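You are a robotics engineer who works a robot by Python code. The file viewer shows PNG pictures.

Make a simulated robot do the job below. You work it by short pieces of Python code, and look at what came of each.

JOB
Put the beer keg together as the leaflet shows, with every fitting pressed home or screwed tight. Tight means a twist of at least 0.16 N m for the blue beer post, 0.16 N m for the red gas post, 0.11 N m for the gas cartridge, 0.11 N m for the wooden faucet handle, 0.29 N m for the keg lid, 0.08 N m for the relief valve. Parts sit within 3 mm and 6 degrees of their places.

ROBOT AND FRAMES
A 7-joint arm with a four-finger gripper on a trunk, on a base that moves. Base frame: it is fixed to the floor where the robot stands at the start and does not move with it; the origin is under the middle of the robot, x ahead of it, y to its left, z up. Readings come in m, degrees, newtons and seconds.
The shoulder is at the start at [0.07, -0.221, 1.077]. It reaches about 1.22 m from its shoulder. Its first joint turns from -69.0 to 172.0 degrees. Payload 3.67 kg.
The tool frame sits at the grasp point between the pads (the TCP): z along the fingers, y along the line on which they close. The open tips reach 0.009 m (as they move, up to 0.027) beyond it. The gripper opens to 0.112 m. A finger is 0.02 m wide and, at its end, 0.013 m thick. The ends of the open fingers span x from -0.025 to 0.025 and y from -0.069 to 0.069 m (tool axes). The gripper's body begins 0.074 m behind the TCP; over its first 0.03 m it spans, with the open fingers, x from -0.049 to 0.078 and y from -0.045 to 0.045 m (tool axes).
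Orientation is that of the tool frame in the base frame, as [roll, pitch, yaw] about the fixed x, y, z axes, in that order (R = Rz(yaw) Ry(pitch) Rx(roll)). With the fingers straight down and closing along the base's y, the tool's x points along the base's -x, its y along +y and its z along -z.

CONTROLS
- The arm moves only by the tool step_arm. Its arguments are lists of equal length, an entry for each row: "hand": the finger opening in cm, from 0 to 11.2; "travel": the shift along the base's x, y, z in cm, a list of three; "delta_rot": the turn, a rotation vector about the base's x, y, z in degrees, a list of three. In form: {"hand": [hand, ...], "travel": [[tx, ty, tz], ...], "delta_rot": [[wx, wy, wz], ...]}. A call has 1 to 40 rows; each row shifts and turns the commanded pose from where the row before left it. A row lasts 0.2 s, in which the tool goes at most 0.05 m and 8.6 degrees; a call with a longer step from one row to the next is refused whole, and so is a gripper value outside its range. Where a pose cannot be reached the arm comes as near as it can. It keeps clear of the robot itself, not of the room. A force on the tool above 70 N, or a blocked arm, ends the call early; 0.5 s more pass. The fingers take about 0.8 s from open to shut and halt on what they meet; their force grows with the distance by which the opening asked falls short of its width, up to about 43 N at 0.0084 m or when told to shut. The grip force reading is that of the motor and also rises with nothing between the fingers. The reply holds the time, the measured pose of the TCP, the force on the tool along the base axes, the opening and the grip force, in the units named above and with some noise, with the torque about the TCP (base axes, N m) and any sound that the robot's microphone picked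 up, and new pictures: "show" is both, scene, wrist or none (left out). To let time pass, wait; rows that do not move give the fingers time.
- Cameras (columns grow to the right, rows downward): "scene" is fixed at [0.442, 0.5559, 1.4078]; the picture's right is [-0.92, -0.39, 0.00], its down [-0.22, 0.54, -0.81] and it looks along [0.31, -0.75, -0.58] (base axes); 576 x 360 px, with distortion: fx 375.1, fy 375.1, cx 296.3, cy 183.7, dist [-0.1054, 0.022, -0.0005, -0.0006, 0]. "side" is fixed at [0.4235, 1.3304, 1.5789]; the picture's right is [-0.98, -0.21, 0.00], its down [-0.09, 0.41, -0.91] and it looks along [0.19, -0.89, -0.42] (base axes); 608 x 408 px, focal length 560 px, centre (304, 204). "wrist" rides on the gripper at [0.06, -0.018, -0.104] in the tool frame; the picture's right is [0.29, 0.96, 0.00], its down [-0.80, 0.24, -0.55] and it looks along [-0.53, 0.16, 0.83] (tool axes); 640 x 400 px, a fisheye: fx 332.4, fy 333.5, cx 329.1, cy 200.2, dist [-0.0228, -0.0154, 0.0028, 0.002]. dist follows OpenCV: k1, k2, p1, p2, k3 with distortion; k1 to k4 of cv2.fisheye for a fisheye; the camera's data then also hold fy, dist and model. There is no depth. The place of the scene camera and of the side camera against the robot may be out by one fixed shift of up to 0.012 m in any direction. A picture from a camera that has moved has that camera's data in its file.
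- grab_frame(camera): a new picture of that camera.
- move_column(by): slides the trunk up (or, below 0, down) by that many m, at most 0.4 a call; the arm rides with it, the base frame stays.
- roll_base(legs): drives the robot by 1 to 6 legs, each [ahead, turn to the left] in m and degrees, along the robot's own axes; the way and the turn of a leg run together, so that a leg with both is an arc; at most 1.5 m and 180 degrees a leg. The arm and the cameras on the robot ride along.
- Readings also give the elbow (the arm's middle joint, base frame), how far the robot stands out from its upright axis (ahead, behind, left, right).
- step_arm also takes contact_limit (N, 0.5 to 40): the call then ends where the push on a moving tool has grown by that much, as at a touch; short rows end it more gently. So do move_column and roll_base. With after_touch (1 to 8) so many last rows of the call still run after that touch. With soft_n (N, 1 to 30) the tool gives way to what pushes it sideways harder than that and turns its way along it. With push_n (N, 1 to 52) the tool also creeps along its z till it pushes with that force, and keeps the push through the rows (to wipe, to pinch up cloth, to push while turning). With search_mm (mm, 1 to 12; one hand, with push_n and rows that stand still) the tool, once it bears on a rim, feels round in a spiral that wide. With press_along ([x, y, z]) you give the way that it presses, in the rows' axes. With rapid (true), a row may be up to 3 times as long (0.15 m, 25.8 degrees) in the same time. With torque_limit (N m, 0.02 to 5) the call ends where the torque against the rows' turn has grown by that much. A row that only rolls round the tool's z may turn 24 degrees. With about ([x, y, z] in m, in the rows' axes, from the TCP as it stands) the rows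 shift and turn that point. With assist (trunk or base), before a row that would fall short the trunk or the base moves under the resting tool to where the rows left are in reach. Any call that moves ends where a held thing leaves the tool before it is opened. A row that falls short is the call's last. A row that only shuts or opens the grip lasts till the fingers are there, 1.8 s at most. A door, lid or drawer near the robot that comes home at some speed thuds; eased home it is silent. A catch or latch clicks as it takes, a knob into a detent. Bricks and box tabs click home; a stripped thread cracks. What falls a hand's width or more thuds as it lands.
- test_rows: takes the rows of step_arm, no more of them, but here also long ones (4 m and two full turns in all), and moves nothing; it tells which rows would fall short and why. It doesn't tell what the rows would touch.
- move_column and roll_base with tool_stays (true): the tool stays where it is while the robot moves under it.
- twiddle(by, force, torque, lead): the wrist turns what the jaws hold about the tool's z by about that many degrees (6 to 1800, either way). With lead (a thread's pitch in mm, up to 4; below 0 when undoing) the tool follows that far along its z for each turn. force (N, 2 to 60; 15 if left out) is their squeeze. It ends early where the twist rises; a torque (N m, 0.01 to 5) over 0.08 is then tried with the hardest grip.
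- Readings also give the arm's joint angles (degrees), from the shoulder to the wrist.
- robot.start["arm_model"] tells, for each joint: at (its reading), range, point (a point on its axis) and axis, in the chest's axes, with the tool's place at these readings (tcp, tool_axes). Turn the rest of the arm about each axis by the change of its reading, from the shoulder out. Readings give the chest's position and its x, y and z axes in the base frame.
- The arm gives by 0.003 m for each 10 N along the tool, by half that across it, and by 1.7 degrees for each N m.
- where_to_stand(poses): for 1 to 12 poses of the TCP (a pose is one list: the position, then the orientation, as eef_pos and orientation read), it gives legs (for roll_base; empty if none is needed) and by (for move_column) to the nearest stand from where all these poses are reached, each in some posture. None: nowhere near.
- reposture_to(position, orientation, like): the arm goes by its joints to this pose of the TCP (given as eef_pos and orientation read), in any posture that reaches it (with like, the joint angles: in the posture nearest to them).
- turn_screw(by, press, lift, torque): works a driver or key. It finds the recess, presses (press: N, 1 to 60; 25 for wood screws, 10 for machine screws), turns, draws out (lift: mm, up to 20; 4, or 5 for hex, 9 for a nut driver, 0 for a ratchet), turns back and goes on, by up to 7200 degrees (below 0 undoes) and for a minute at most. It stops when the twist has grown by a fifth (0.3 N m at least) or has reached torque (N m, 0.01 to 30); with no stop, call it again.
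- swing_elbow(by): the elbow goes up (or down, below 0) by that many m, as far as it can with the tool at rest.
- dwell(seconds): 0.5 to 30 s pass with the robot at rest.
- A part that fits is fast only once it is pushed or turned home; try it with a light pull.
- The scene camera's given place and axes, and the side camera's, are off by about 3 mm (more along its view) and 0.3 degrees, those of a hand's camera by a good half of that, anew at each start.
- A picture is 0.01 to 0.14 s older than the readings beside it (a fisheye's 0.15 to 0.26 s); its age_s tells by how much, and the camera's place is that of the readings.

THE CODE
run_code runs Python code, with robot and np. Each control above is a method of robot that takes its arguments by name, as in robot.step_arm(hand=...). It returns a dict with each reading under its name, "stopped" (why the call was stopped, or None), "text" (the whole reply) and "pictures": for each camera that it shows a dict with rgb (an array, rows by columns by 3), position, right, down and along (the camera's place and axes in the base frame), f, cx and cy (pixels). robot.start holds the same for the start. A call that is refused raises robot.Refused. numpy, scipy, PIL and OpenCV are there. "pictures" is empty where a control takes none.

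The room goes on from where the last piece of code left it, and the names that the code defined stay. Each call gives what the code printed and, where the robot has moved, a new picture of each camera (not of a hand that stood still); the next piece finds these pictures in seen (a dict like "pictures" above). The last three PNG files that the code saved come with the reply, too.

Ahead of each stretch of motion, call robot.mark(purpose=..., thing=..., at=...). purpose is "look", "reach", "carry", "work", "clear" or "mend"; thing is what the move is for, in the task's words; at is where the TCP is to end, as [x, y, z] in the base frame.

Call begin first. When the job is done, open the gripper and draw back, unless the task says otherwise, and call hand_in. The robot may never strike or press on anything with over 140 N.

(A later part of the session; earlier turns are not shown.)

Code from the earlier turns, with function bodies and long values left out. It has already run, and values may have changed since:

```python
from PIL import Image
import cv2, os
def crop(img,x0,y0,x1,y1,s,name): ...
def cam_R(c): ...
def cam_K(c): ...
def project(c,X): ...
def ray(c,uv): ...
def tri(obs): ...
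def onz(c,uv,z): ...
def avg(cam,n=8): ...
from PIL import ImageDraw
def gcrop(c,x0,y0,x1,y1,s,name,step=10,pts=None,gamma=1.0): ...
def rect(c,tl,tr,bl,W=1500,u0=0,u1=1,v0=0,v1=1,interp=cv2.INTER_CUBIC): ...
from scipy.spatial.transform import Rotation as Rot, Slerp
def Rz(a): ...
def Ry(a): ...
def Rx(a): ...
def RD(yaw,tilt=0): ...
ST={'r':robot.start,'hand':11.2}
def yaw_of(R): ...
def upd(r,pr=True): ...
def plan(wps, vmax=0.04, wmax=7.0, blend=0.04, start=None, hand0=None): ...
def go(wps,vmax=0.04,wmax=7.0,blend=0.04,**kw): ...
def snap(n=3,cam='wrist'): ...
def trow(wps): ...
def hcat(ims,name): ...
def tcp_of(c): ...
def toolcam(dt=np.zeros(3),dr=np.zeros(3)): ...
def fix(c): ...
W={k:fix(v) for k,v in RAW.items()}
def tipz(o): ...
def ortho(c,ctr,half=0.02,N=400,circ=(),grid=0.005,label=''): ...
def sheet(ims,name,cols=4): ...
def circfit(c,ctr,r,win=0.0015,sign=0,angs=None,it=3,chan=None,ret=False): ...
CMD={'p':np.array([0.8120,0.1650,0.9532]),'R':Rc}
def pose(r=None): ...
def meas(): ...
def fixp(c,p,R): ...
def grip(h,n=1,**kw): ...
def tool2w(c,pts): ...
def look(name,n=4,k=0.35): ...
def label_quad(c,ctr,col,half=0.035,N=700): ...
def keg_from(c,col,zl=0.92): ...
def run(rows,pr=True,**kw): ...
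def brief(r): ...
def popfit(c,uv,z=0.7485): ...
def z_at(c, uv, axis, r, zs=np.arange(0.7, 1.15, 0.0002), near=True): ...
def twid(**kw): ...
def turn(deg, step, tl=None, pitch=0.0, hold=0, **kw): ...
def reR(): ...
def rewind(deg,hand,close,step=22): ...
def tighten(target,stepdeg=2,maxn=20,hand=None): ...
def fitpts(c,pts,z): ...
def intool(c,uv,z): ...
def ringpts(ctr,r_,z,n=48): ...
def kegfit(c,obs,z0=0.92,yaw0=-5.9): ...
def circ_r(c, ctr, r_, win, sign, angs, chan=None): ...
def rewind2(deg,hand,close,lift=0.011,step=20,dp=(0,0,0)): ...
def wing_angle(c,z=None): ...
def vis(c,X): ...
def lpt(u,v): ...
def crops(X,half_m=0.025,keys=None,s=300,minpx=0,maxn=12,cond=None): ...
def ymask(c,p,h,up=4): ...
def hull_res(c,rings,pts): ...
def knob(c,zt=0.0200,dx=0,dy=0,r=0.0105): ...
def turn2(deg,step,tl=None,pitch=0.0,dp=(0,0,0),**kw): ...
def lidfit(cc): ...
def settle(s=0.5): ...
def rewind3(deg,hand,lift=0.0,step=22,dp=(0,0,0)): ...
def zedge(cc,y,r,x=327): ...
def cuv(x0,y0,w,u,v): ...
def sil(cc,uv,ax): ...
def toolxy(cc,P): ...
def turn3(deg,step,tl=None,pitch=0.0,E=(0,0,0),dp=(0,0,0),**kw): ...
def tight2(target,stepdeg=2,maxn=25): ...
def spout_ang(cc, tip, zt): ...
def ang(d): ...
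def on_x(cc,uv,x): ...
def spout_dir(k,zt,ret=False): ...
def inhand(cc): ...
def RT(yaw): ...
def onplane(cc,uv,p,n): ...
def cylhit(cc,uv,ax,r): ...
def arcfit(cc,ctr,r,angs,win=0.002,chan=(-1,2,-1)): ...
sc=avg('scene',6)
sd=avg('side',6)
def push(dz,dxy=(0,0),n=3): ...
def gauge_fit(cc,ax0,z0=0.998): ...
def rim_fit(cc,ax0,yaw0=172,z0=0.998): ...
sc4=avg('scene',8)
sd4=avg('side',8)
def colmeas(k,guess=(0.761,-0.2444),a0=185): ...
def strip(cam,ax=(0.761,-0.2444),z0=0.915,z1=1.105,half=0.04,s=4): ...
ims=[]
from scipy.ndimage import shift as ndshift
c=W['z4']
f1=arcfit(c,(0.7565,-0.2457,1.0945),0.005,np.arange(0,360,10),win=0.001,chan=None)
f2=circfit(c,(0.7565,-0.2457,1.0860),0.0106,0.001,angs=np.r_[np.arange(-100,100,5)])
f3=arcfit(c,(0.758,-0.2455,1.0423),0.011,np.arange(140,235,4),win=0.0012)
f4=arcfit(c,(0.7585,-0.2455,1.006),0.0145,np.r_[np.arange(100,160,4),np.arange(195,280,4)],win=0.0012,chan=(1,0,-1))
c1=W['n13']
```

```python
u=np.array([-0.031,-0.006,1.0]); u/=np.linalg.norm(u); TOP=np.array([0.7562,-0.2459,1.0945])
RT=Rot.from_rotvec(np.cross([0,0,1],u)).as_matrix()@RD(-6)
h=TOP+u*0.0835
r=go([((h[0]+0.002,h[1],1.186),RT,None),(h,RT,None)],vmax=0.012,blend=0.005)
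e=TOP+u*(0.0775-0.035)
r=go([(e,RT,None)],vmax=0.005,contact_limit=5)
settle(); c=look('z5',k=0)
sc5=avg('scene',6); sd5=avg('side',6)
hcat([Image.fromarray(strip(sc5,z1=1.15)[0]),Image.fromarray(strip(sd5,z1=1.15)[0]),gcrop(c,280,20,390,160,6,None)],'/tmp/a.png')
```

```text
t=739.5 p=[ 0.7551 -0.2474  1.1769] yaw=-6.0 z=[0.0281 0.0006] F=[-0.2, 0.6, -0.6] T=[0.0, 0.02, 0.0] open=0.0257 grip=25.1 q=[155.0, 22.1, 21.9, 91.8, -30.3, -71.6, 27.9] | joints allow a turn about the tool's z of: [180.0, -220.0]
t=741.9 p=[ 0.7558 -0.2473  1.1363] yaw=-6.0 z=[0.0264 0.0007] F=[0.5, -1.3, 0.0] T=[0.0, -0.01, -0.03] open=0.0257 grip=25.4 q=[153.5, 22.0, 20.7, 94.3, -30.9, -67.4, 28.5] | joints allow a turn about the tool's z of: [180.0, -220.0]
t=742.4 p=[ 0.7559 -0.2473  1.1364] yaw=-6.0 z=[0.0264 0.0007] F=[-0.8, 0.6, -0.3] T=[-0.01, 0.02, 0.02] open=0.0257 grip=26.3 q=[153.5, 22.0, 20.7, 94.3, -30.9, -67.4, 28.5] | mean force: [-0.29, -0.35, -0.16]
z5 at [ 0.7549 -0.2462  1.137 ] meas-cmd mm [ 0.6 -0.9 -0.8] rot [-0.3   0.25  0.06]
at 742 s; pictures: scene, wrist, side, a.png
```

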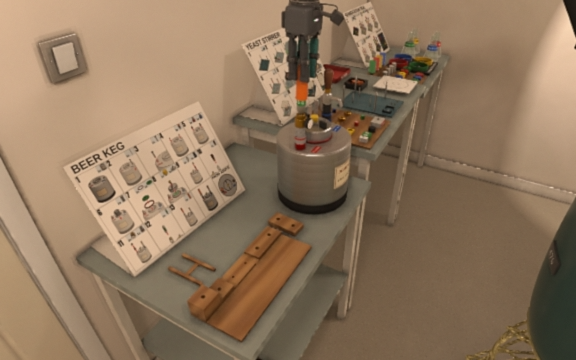

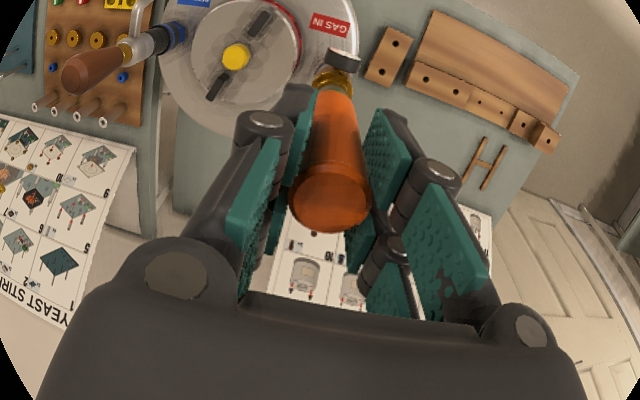

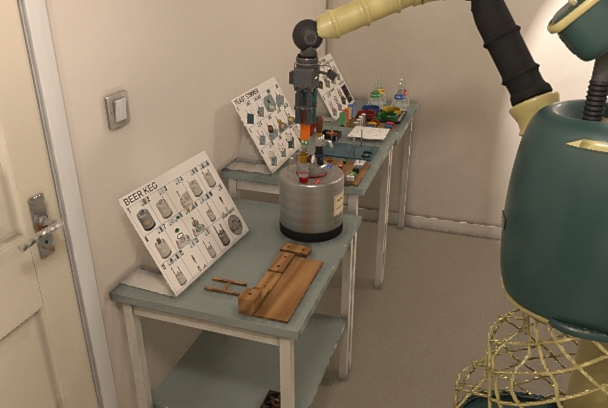

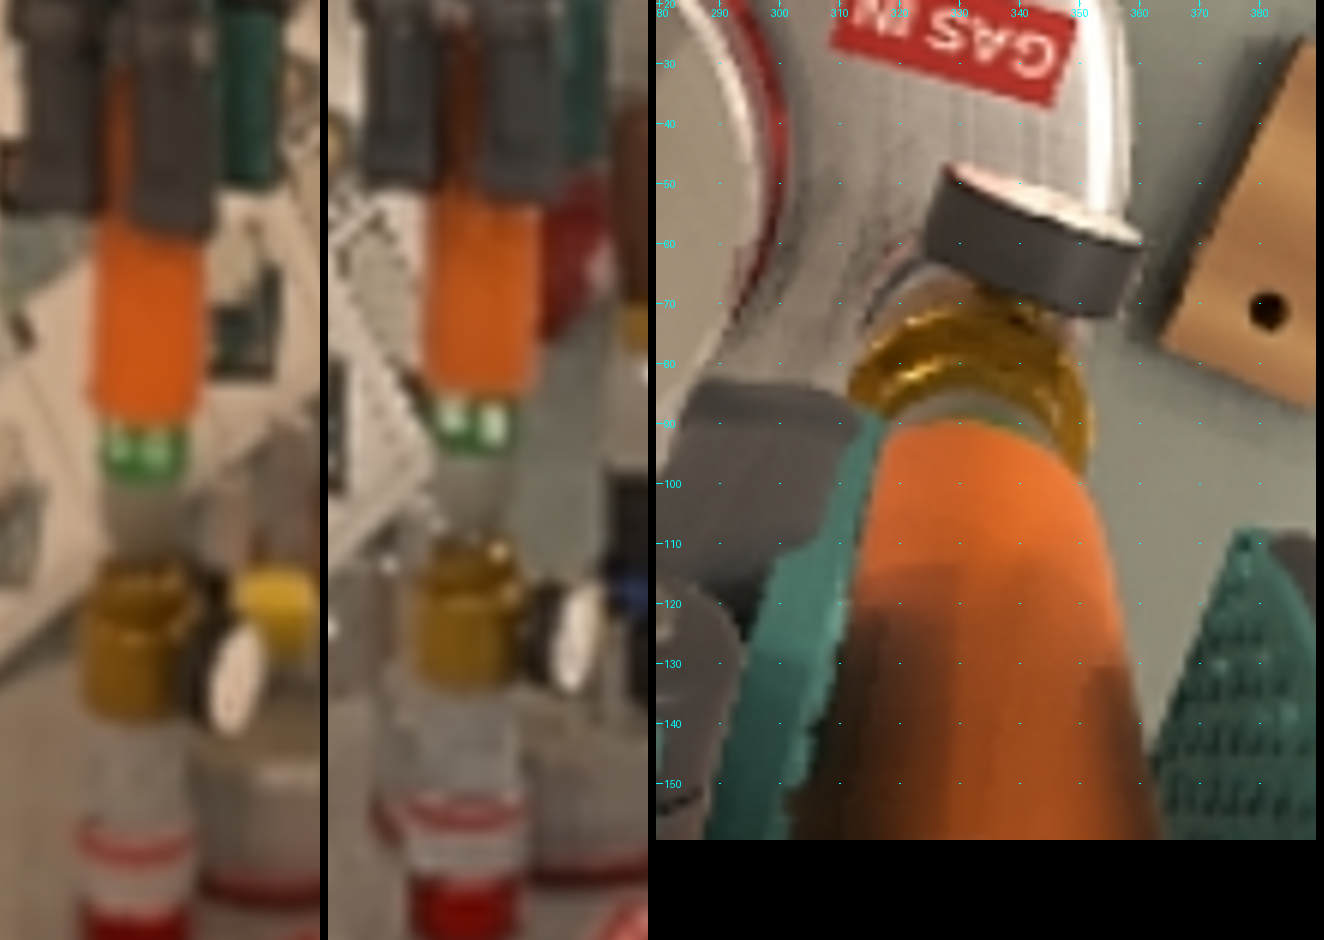

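```python
c=W['z5']
f4=arcfit(c,(0.7585,-0.2455,1.007),0.0145,np.r_[np.arange(110,165,4),np.arange(195,260,4)],win=0.0012,chan=(1,0,-1)); print('body',f4,toolxy(c,f4[0])); print(keg_from(c,'r'))
e=TOP+u*(0.0775-0.094)
r=go([(e,RT,None)],vmax=0.005,contact_limit=6)
print(r['text'])
settle(); c=look('z6',k=0)
sc5=avg('scene',6); sd5=avg('side',6)
hcat([Image.fromarray(strip(sc5,z1=1.15)[0]),Image.fromarray(strip(sd5,z1=1.15)[0]),gcrop(c,280,20,390,160,6,None)],'/tmp/a.png')
```

```text
body (array([ 0.7581, -0.2444,  1.007 ]), 0.1763430148231937, 31) [  0.7    1.24 130.02]
 label r [ 0.7191 -0.2533  0.92  ] -5.89 [16.2  36.04] 0.056 -> stud [ 0.7605 -0.2431  0.9325]
[ 0.7605 -0.2431  0.9325]
t=745.6 p=[ 0.7567 -0.2462  1.0871] yaw=-5.8 z=[0.0285 0.0041] F=[1.3, 0.4, 2.5] T=[0.12, -0.03, 0.01] open=0.0257 grip=25.6 q=[151.3, 22.2, 19.8, 97.0, -32.3, -62.5, 29.6] | joints allow a turn about the tool's z of: [180.0, -220.0] | heard: snap | stopped in row 14: the force on the tool changed by as much as was asked; the commanded pose now lies on the row's line, as far along as the tool got
  rebased [ 0.7564 -0.2459  1.0867] meas [ 0.7562 -0.2459  1.0867]
time: 745.6
eef_pos: [0.7567, -0.2462, 1.0871]
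orientation: [179.6, 1.6, 174.2]
wrist_force: [1.3, 0.4, 2.5]
torque: [0.12, -0.03, 0.01]
opening: 0.0257
grip_force: 25.6
joint angles: [151.3, 22.2, 19.8, 97.0, -32.3, -62.5, 29.6]
elbow: [0.3339, -0.4071, 1.4904]
joints allow a turn about the tool's z of: [180.0, -220.0]
trunk travel left (down, up): [-0.529, 0.311]
robot x, y, heading: [0.0045, -0.0016, -0.0]
stands out: [0.813, 0.28, 0.3, 0.495]
chest position: [-0.0011, -0.0004, 1.0804]
chest axes: [[1.0, 0.0001, 0.0], [-0.0001, 1.0, 0.0002], [0.0, -0.0002, 1.0]]
heard: snap
stopped in row 14: the force on the tool changed by as much as was asked; the commanded pose now lies on the row's line, as far along as the tool got
t=746.1 p=[ 0.7568 -0.2463  1.0871] yaw=-5.8 z=[0.0285 0.0041] F=[1.7, 1.1, 1.3] T=[0.12, -0.06, 0.0] open=0.0257 grip=25.3 q=[151.3, 22.2, 19.9, 97.0, -32.3, -62.6, 29.5] | mean force: [0.22, 0.87, 1.22]
z6 at [ 0.7564 -0.2459  1.0867] meas-cmd mm [-0.1 -0.1 -0. ] rot [-0.12  0.19  0.18]
at 746 s; pictures: scene, wrist, side, a.png
```

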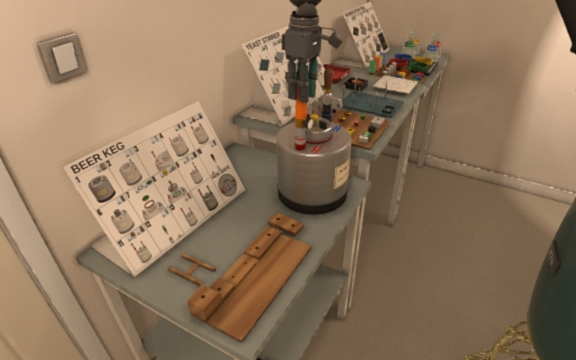

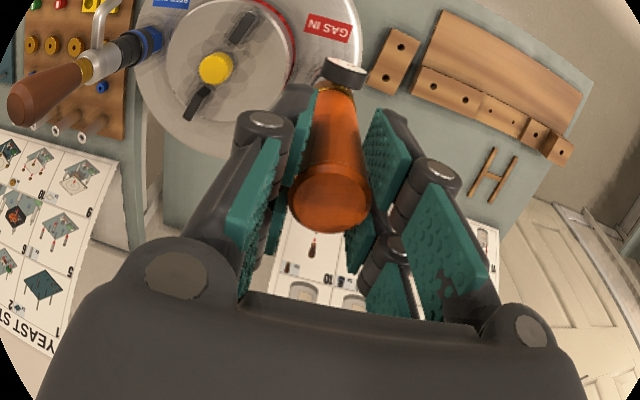

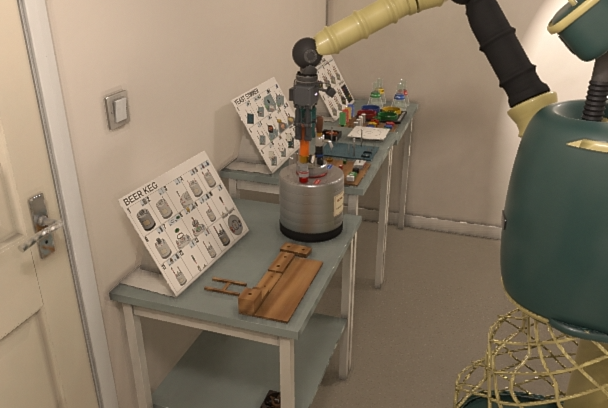

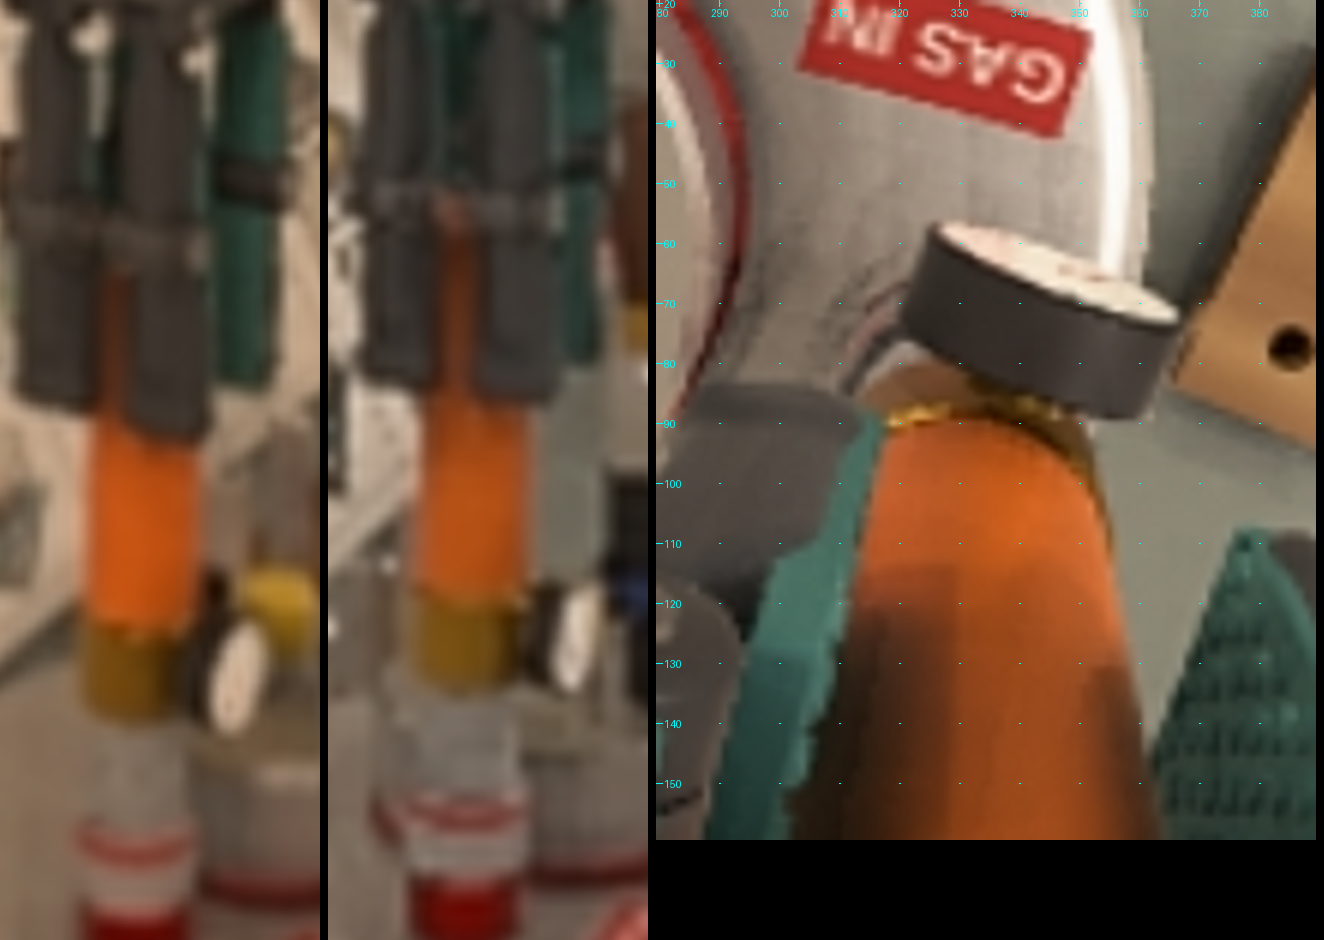

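```python
c=W['z6']; st=keg_from(c,'r'); tgt=st[:2]+[0.0008,0.00015]; print(tgt, CMD['p'])
robot.mark(purpose="mend",thing="orange sleeve",at=[float(tgt[0]),float(tgt[1]),1.0867])
p0=CMD['p'].copy(); n=8
dp=(np.r_[tgt,p0[2]-0.004]-p0)*100/n
dw=np.degrees(Rot.from_matrix(RD(-6)@CMD['R'].T).as_rotvec())/n; print(dp*n,dw*n)
r=run({'hand':[ST['hand']]*(n+4),'travel':[dp.tolist()]*n+[[0,0,0]]*4,'delta_rot':[dw.tolist()]*n+[[0,0,0]]*4})
c=look('z7',k=0); print(keg_from(c,'r'))
def shifts(A,B,nm):
    ia,zs,us=strip(A); ib,_,_=strip(B); o=[]
    for zl,zh in ((0.925,0.94),(0.94,0.955),(0.955,0.97),(0.97,0.985),(0.986,0.998)):
        m=(zs>zl)&(zs<zh); pa=ia[m].astype(float).mean(0); pb=ib[m].astype(float).mean(0); w=np.abs(us+0.005)<0.022
        sh=np.arange(-24,25); e=[np.mean(((ndshift(pa,(s_,0),order=1,mode='nearest')-pb)[w]-(ndshift(pa,(s_,0),order=1,mode='nearest')-pb)[w].mean(0))**2) for s_ in sh]
        o.append(sh[np.argmin(e)]/4)
    print(nm,o)
sc6=avg('scene',6); sd6=avg('side',6); shifts(sc,sc6,'scene'); shifts(sd,sd6,'side')
hcat([Image.fromarray(strip(x,z1=1.15)[0]) for x in (sc,sc6,sd,sd6)],'/tmp/a.png')
```

```text
label r [ 0.7191 -0.2543  0.92  ] -5.89 [15.94 35.77] 0.042 -> stud [ 0.7604 -0.2441  0.9325]
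[ 0.7612 -0.244 ] [ 0.7564 -0.2459  1.0867]
[ 0.4792  0.1884 -0.4   ] [-0.3436  1.7753 -0.    ]
t=748.6 p=[ 0.7598 -0.2463  1.0872] yaw=-6.1 z=[0.0037 0.0014] F=[-0.5, 0.0, 9.3] T=[0.05, 0.03, 0.03] open=0.0257 grip=25.5 q=[150.3, 21.8, 20.1, 95.5, -31.6, -64.4, 29.0] | mean force: [-0.8, -0.02, 9.7] | joints allow a turn about the tool's z of: [170.0, -220.0]
z7 at [ 0.7612 -0.244   1.0827] meas-cmd mm [-1.6 -2.4  4.4] rot [ 0.11 -0.09 -0.08]
 label r [ 0.7199 -0.253   0.92  ] -5.92 [15.75 35.31] 0.052 -> stud [ 0.7612 -0.2429  0.9325]
[ 0.7612 -0.2429  0.9325]
scene [np.float64(-1.0), np.float64(-2.0), np.float64(-0.25), np.float64(-0.5), np.float64(1.0)]
side [np.float64(0.75), np.float64(-0.25), np.float64(0.5), np.float64(0.0), np.float64(0.0)]
at 749 s; pictures: scene, wrist, side, a.png
```

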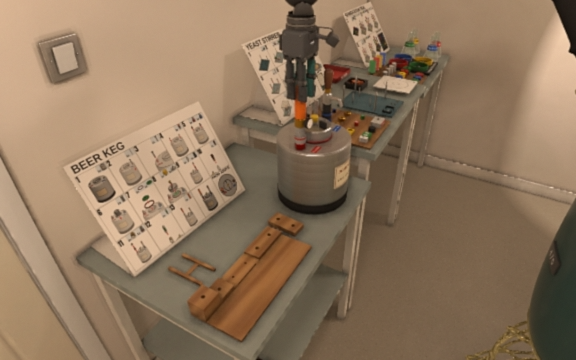

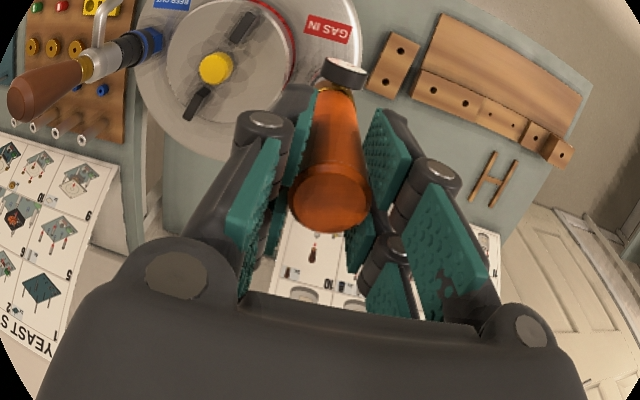

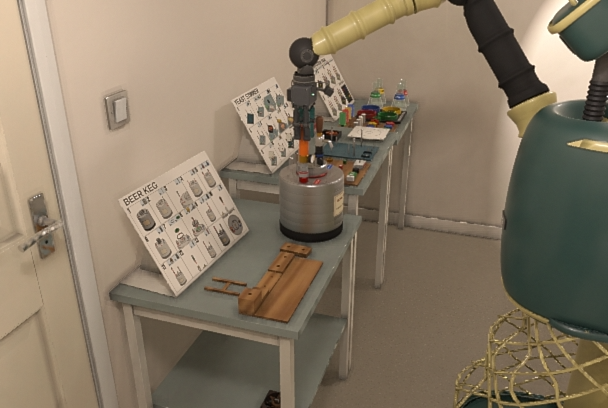

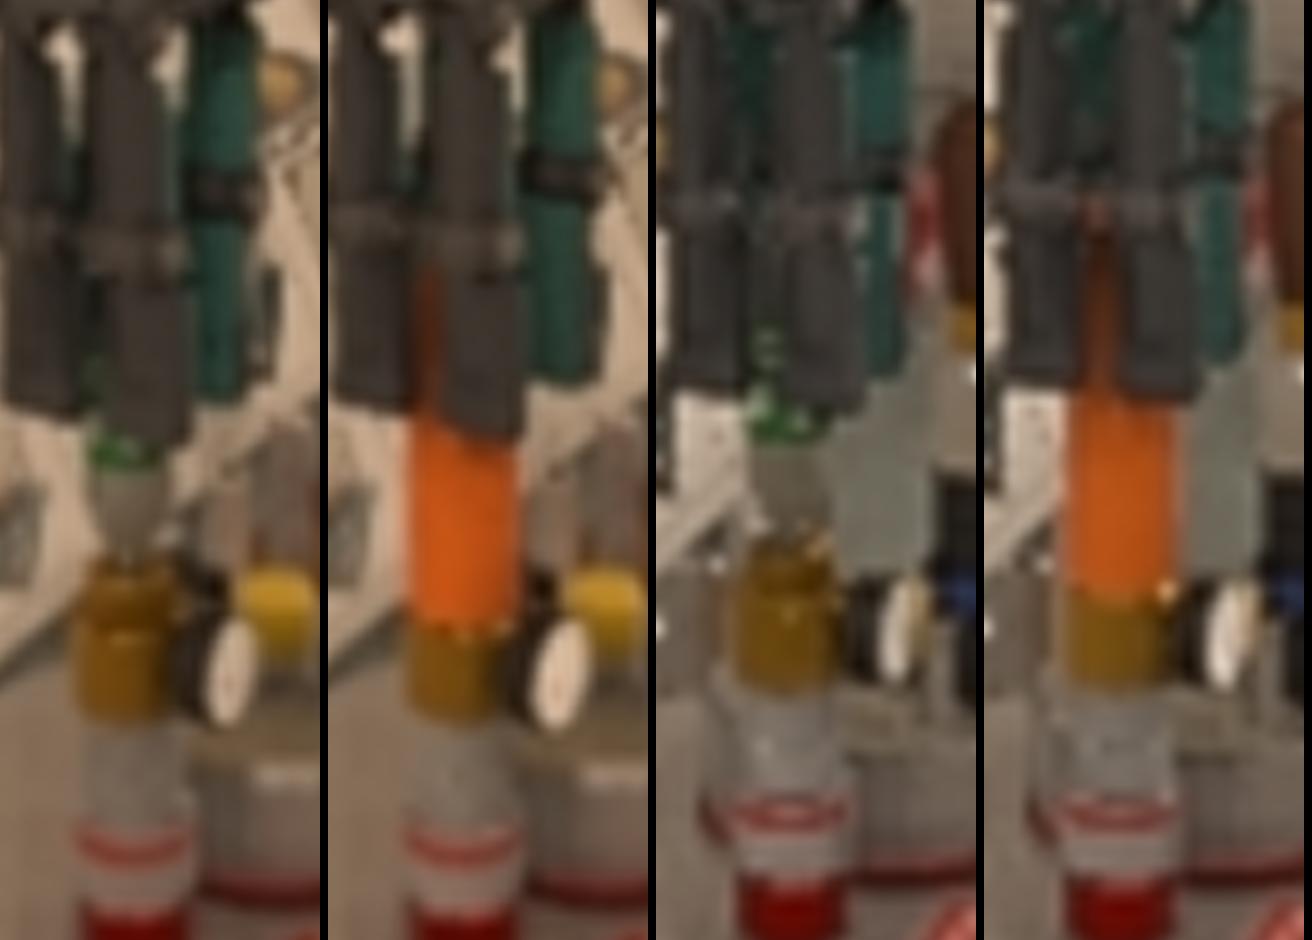

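```python
robot.mark(purpose="work",thing="orange sleeve",at=[0.7614,-0.2436,1.087])
r=run({'hand':[ST['hand']]*7,'travel':[[0.01,0.025,0.25],[0.01,0.025,0.2],[0,0,0.13],[0,0,0.1]]+[[0,0,0]]*3,'delta_rot':[[0,0,0]]*7})
c=look('z8',k=0); print(keg_from(c,'r'))
r=settle(0.6)
```

```text
t=750.1 p=[ 0.7609 -0.2447  1.087 ] yaw=-6.0 z=[-0.0017  0.0002] F=[-0.5, -0.6, -7.7] T=[-0.04, 0.05, -0.03] open=0.0257 grip=25.8 q=[150.3, 21.5, 20.1, 95.3, -31.4, -64.6, 29.0] | mean force: [-0.23, -0.36, -7.13] | joints allow a turn about the tool's z of: [170.0, -220.0]
z8 at [ 0.7614 -0.2435  1.0895] meas-cmd mm [-1.1 -1.7 -2.3] rot [-0.06  0.16 -0.01]
 label r [ 0.7199 -0.2528  0.92  ] -5.84 [16.06 36.18] 0.047 -> stud [ 0.7613 -0.2426  0.9325]
[ 0.7613 -0.2426  0.9325]
t=750.7 p=[ 0.7609 -0.2446  1.087 ] yaw=-6.1 z=[-0.0017  0.0002] F=[-1.0, -1.4, -7.4] T=[-0.08, 0.08, -0.01] open=0.0257 grip=25.3 q=[150.3, 21.5, 20.1, 95.3, -31.4, -64.6, 29.0] | mean force: [-0.62, -0.35, -7.76]
at 751 s; pictures: scene, wrist, side
```

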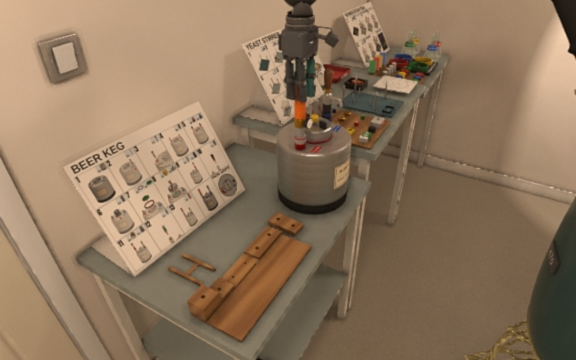

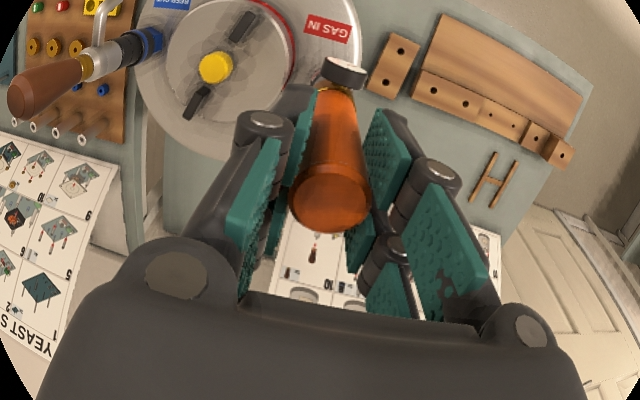

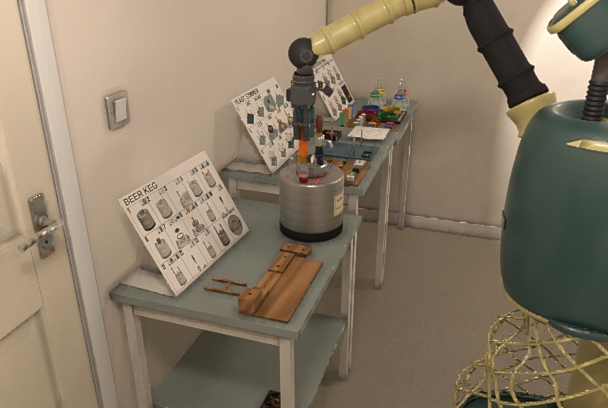

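```python
robot.mark(purpose="clear",thing="orange sleeve",at=[0.7618,-0.243,1.145])
r=run({'hand':[ST['hand']]*3+[4.2],'travel':[[0.02,0.03,-0.15],[0.02,0.03,-0.15],[0,0,0],[0,0,0]],'delta_rot':[[0,0,0]]*4})
p=CMD['p'].copy()
r=go([((p[0],p[1],1.145),RD(-6),None)],vmax=0.02)
settle(); c=look('z9',n=6,k=0.35)
st=keg_from(c,'r'); print(st)
for z in (1.099,1.1005,1.102):
    print(z,circfit(c,(0.7615,-0.2435,z),0.012,0.0012))
print('foot',arcfit(c,(0.7615,-0.2435,1.0095),0.014,np.r_[np.arange(125,250,4)],win=0.002,chan=(1,-2,1)))
print(colmeas)
sc7=avg('scene',8); sd7=avg('side',8); shifts(sc,sc7,'scene'); shifts(sd,sd7,'side')
hcat([Image.fromarray(strip(x,z1=1.12)[0]) for x in (sc7,sd7)]+[gcrop(c,280,20,390,190,5,None)],'/tmp/a.png')
```

```text
t=752.2 p=[ 0.7619 -0.2453  1.0879] yaw=-6.0 z=[-0.004  -0.0048] F=[0.5, -0.1, -0.3] T=[-0.02, 0.0, 0.01] open=0.0424 grip=0.1 q=[150.2, 21.3, 20.1, 95.2, -31.4, -64.7, 29.0] | mean force: [0.05, -0.65, 0.22] | joints allow a turn about the tool's z of: [170.0, -220.0]
t=753.7 p=[ 0.7605 -0.2463  1.1447] yaw=-6.0 z=[-0.0038 -0.0031] F=[-0.2, 0.3, 0.2] T=[-0.06, -0.01, 0.02] open=0.0424 grip=0.0 q=[152.6, 21.4, 21.3, 92.0, -30.2, -70.4, 28.0] | joints allow a turn about the tool's z of: [180.0, -220.0]
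t=754.2 p=[ 0.7605 -0.2459  1.1452] yaw=-6.0 z=[-0.004  -0.0048] F=[0.3, -0.1, -0.4] T=[-0.02, 0.0, 0.01] open=0.0424 grip=0.1 q=[152.6, 21.4, 21.3, 91.9, -30.1, -70.5, 28.0] | mean force: [-0.14, -0.01, 0.13]
z9 at [ 0.7613 -0.2438  1.1448] meas-cmd mm [-1.5 -2.6 -0.5] rot [-0.24  0.25 -0.02]
 label r [ 0.7202 -0.253   0.92  ] -5.75 [16.2  35.99] 0.054 -> stud [ 0.7615 -0.2429  0.9325]
[ 0.7615 -0.2429  0.9325]
1.099 (array([ 0.7639, -0.243 ,  1.099 ]), np.float64(0.012621853661339347), 0.19014658964108985, 72)
1.1005 (array([ 0.7635, -0.243 ,  1.1005]), np.float64(0.012711608825672448), 0.22584769189868453, 72)
1.102 (array([ 0.7629, -0.243 ,  1.102 ]), np.float64(0.012596352952582093), 0.2747047616815544, 72)
foot (array([ 0.7616, -0.2432,  1.0095]), 0.20521642871775425, 32)
<function colmeas at 0x7f40b2b26d40>
scene [np.float64(0.0), np.float64(-0.5), np.float64(-1.0), np.float64(-1.0), np.float64(0.25)]
side [np.float64(0.5), np.float64(0.0), np.float64(-0.5), np.float64(-0.5), np.float64(-0.25)]
at 754 s; pictures: scene, wrist, side, a.png
```

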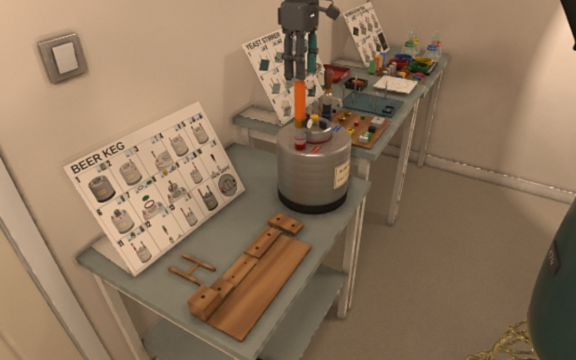

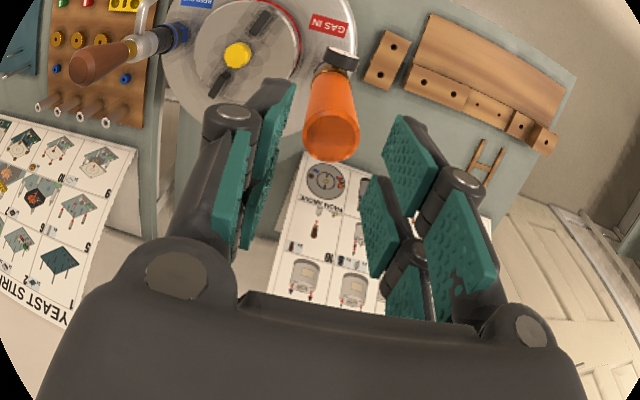

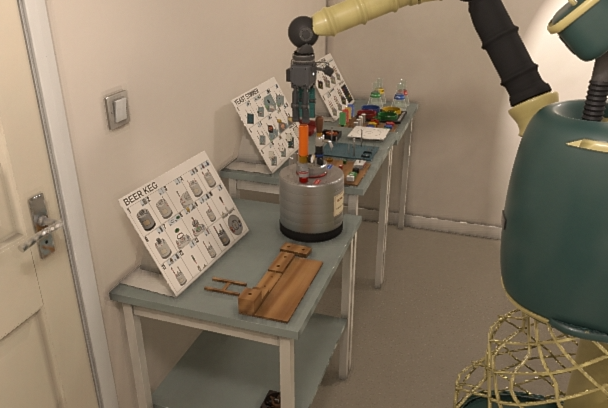

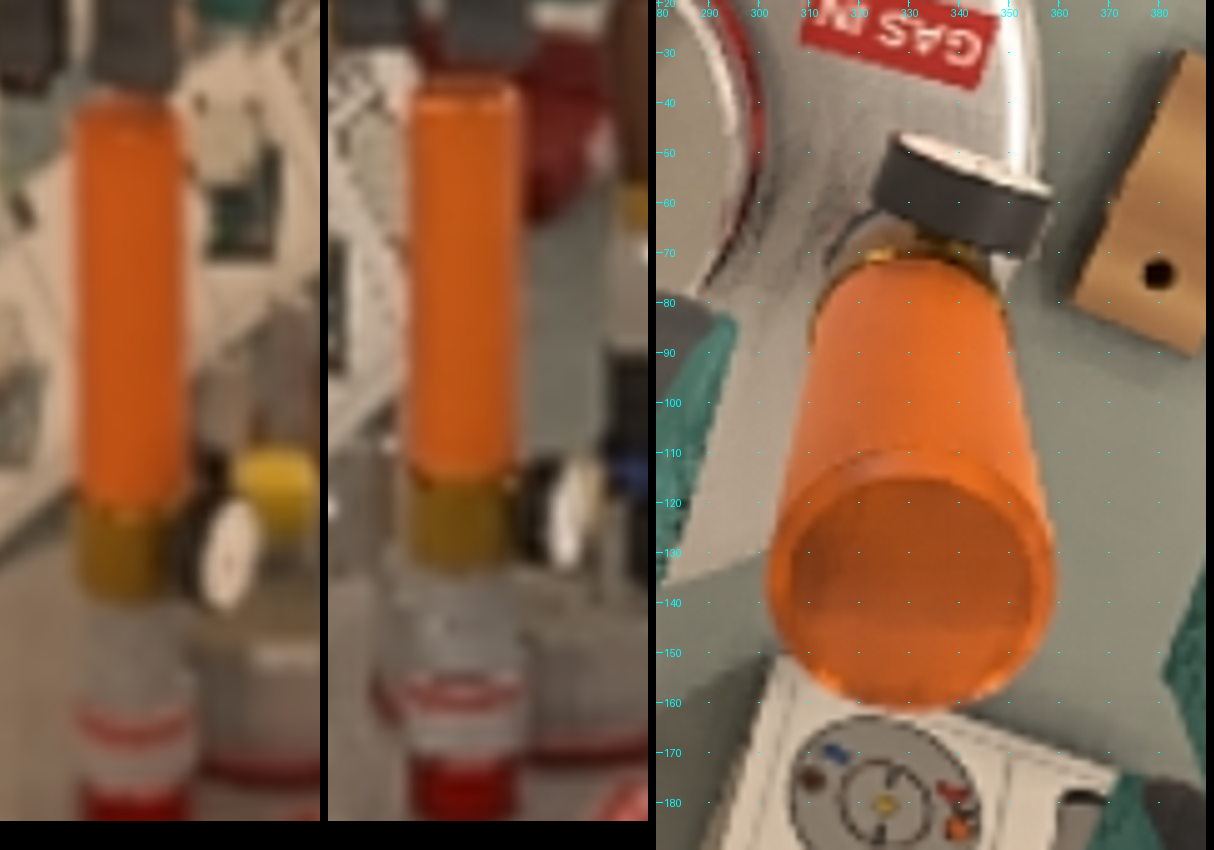

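```python
c=W['z9']
q,e=rim_fit(c,np.array([0.7616,-0.2432])); print('gauge',q,e)
for k in ('z6','z7','z8'):
    cc=W[k]; dz={'z6':0,'z7':-0.0043,'z8':0.0025}[k]
    q,e=rim_fit(cc,np.array([0.7615,-0.2435]) if k!='z6' else np.array([0.7585,-0.2455]),z0=0.998+dz); print(k,'gauge',q,e)
BA=(0.7444,-0.408)
ims=[Image.fromarray(strip(x,ax=BA,z1=1.10)[0]) for x in (sc7,sd7)]
for I in ims:
    d=ImageDraw.Draw(I)
    for y in range(0,I.height,6):
        for x in (90,110,130,150,170,190): d.point([x,y],fill=(0,255,255))
st=keg_from(c,'r'); off=st[:2]-np.array([0.7602,-0.2445]); ax=np.array(BA)+off; print(ax)
g=gcrop(c,50,0,210,110,5,None,pts=np.vstack([project(c,np.c_[np.full(20,ax[0]),np.full(20,ax[1]),np.linspace(0.92,1.083,20)])]))
hcat(ims+[g],'/tmp/a.png')
ims=[]
for k in ('n4','n7','n13','z4','z6','z9'):
    cc=W[k]; ims.append(ortho(cc,(*BA,1.083),0.025,300,circ=(0.008,0.012),label=k))
sheet(ims,'/tmp/b.png',cols=3)
```

```text
gauge [  0.7615  -0.2432 170.9059] 0.10856453272713035
z6 gauge [  0.7582  -0.2455 170.7529] 0.0824979120650056
z7 gauge [  0.7611  -0.2434 171.    ] 0.08147582071911706
z8 gauge [  0.7609  -0.2434 170.8118] 0.10069568403578975
 label r [ 0.7202 -0.253   0.92  ] -5.75 [16.2  35.99] 0.054 -> stud [ 0.7615 -0.2429  0.9325]
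[ 0.7457 -0.4064]
at 754 s; pictures: a.png, b.png
```

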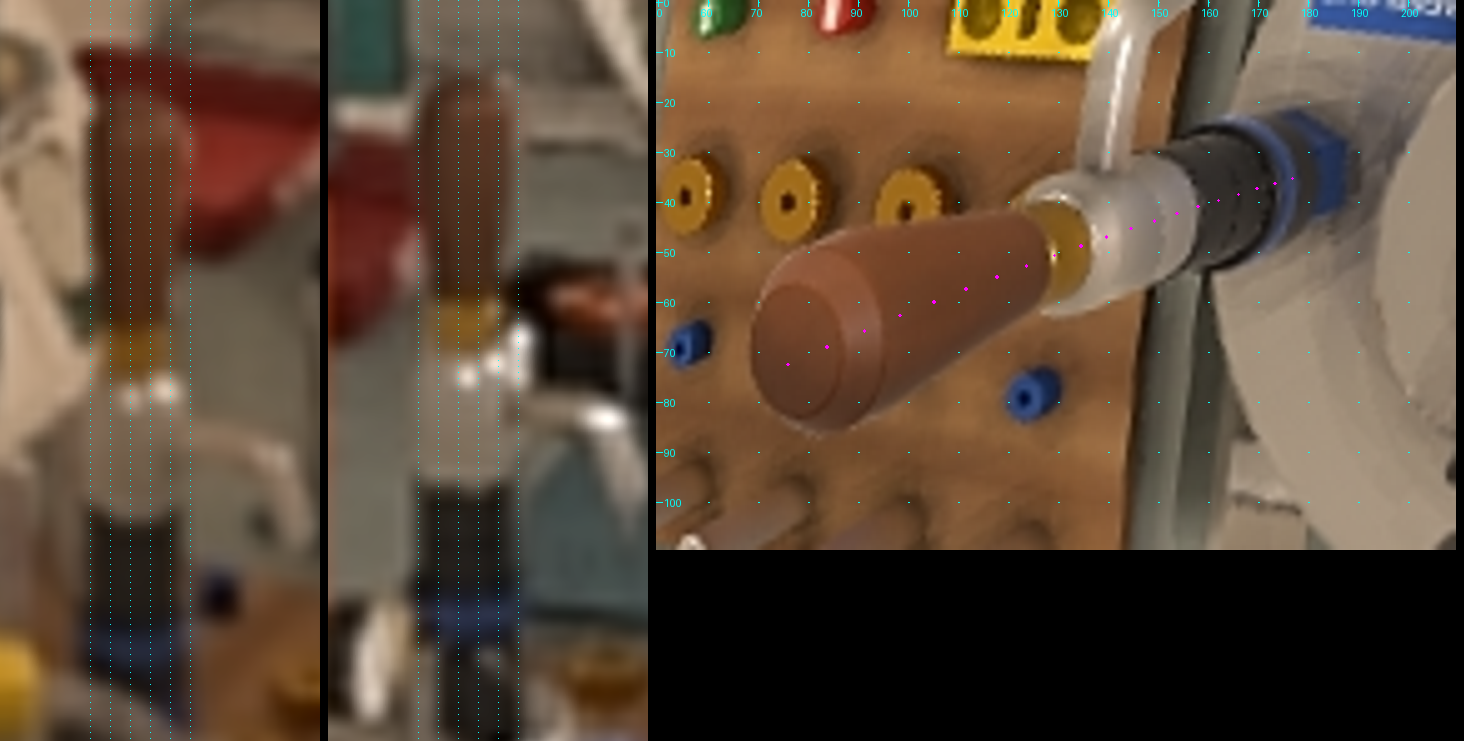

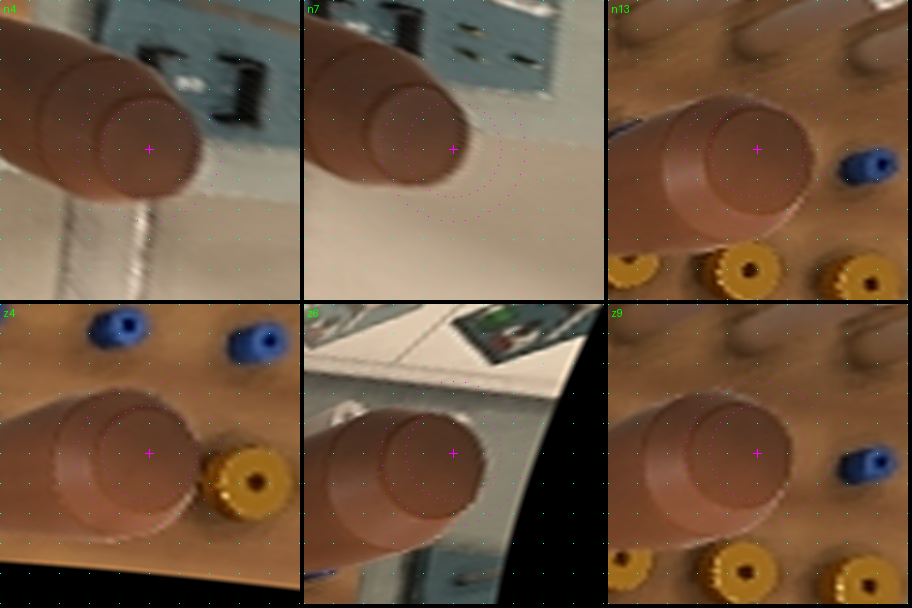

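```python
def unwrap(cc,top,u,a0,a1,d0=0.018,d1=0.056,r=0.011,s=2.0):
    A=np.radians(np.arange(a0,a1,1/s)); D=np.arange(d0,d1,0.0001)
    u=np.array(u,float); u/=np.linalg.norm(u); ex=np.cross([0,1,0],u); ex/=np.linalg.norm(ex); ey=np.cross(u,ex)
    P=np.array(top)[None,None]-D[:,None,None]*u+r*(np.cos(A)[None,:,None]*ex+np.sin(A)[None,:,None]*ey)
    p=project(cc,P.reshape(-1,3)).reshape(len(D),len(A),2).astype(np.float32)
    I=Image.fromarray(cv2.remap(cc['rgb'],p[...,0],p[...,1],cv2.INTER_CUBIC)); d=ImageDraw.Draw(I)
    for a_ in range(int(a0)//20*20+20,int(a1),20):
        d.text(((a_-a0)*s-8,2),str(a_),fill=(255,0,255))
        for y in range(14,I.height,8): d.point([(a_-a0)*s,y],fill=(255,0,255))
    return I
ims=[unwrap(W['n13'],(0.7622,-0.2440,1.0945),(0,0,1),100,290,s=3),
     unwrap(W['z4'],(0.7562,-0.2459,1.0945),(-0.027,-0.002,1),100,290,s=3),
     unwrap(sd4,(0.7562+0.0068,-0.2459,1.0945-0.002),(-0.035,-0.002,1),10,200,s=3),
     unwrap(W['n7'],(0.7618,-0.2453,1.0942),(0,0,1),-85,105,s=3)]
sheet(ims,'/tmp/a.png',cols=2)
```

```text
at 754 s; pictures: a.png
```

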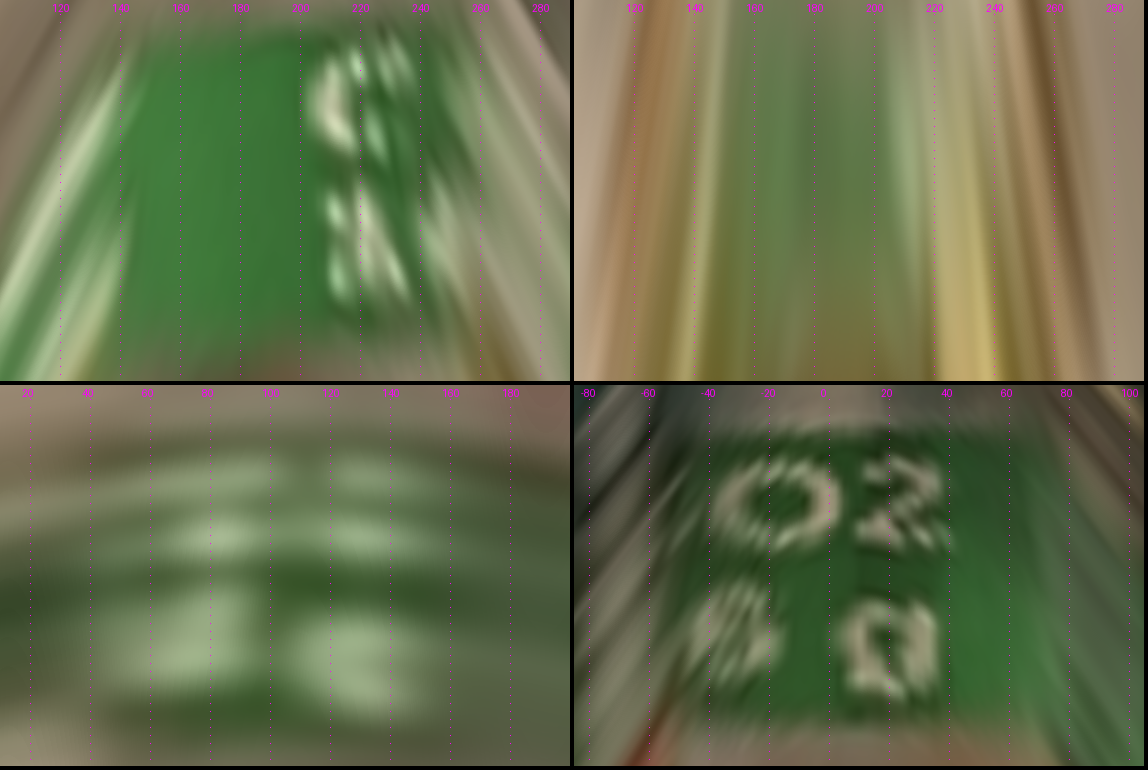

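```python
robot.mark(purpose="clear",thing="beer keg",at=[0.63,-0.20,1.23])
p=CMD['p'].copy()
r=go([((p[0]-0.01,p[1],1.19),RD(-6),6.0),((0.63,-0.20,1.23),RD(-6),9.0)],vmax=0.035,blend=0.02)
r=settle(1.0)
sc8=avg('scene',8); sd8=avg('side',8)
a=project(sc8,(0.7527,-0.3265,0.93))[0].astype(int); b=project(sd8,(0.7527,-0.3265,0.93))[0].astype(int)
hcat([gcrop(sc8,a[0]-60,a[1]-75,a[0]+60,a[1]+85,5,None,step=0),gcrop(sd8,b[0]-60,b[1]-75,b[0]+60,b[1]+85,5,None,step=0)],'/tmp/a.png')
shifts(sc,sc8,'scene'); shifts(sd,sd8,'side')
```

```text
t=756.1 p=[ 0.6325 -0.1998  1.2311] yaw=-6.0 z=[ 0.0017 -0.0002] F=[-0.4, -0.3, 0.5] T=[0.0, -0.01, 0.01] open=0.0906 grip=0.1 q=[167.7, 22.1, 23.3, 103.9, -26.0, -74.5, 33.6] | joints allow a turn about the tool's z of: [140.0, -240.0]
t=757.1 p=[ 0.632  -0.1994  1.231 ] yaw=-6.0 z=[-0. -0.] F=[0.5, 0.2, -0.1] T=[-0.01, 0.01, 0.04] open=0.0906 grip=0.1 q=[167.7, 22.1, 23.3, 104.0, -26.0, -74.5, 33.7] | mean force: [0.11, 0.0, 0.1]
scene [np.float64(0.0), np.float64(-0.5), np.float64(-1.25), np.float64(-1.0), np.float64(0.25)]
side [np.float64(0.5), np.float64(0.0), np.float64(-0.5), np.float64(-0.5), np.float64(-0.5)]
at 757 s; pictures: scene, wrist, side, a.png
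```

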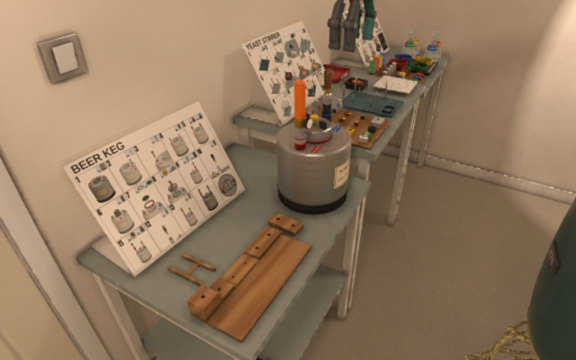

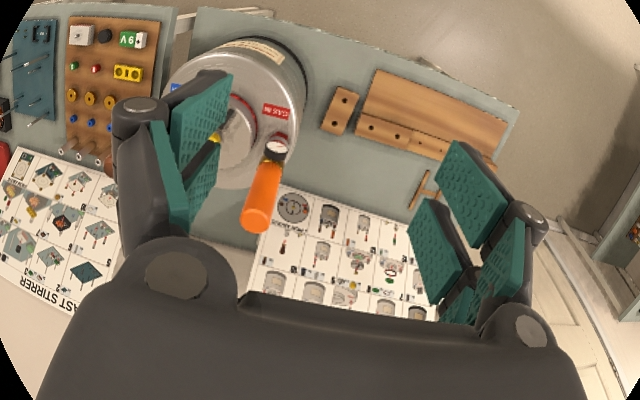

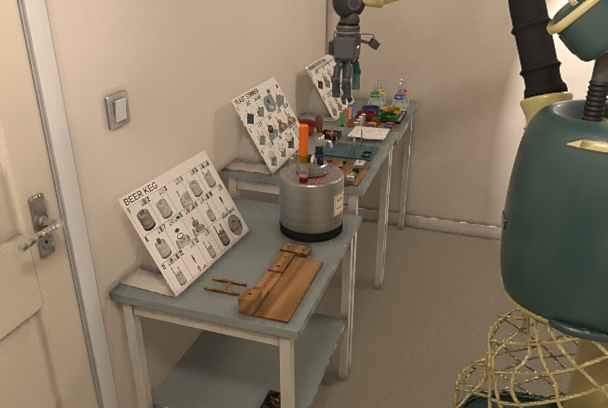

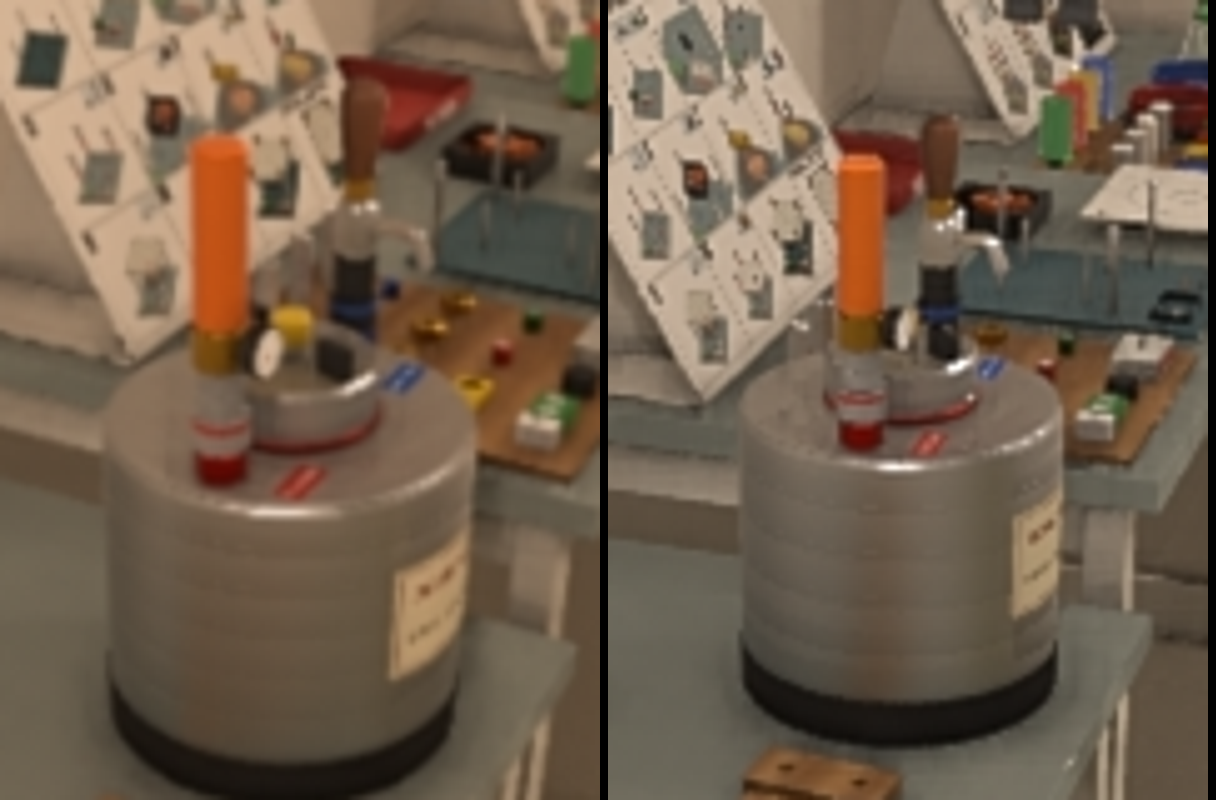

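Request:
hand_in()

```text
Handed in.
```

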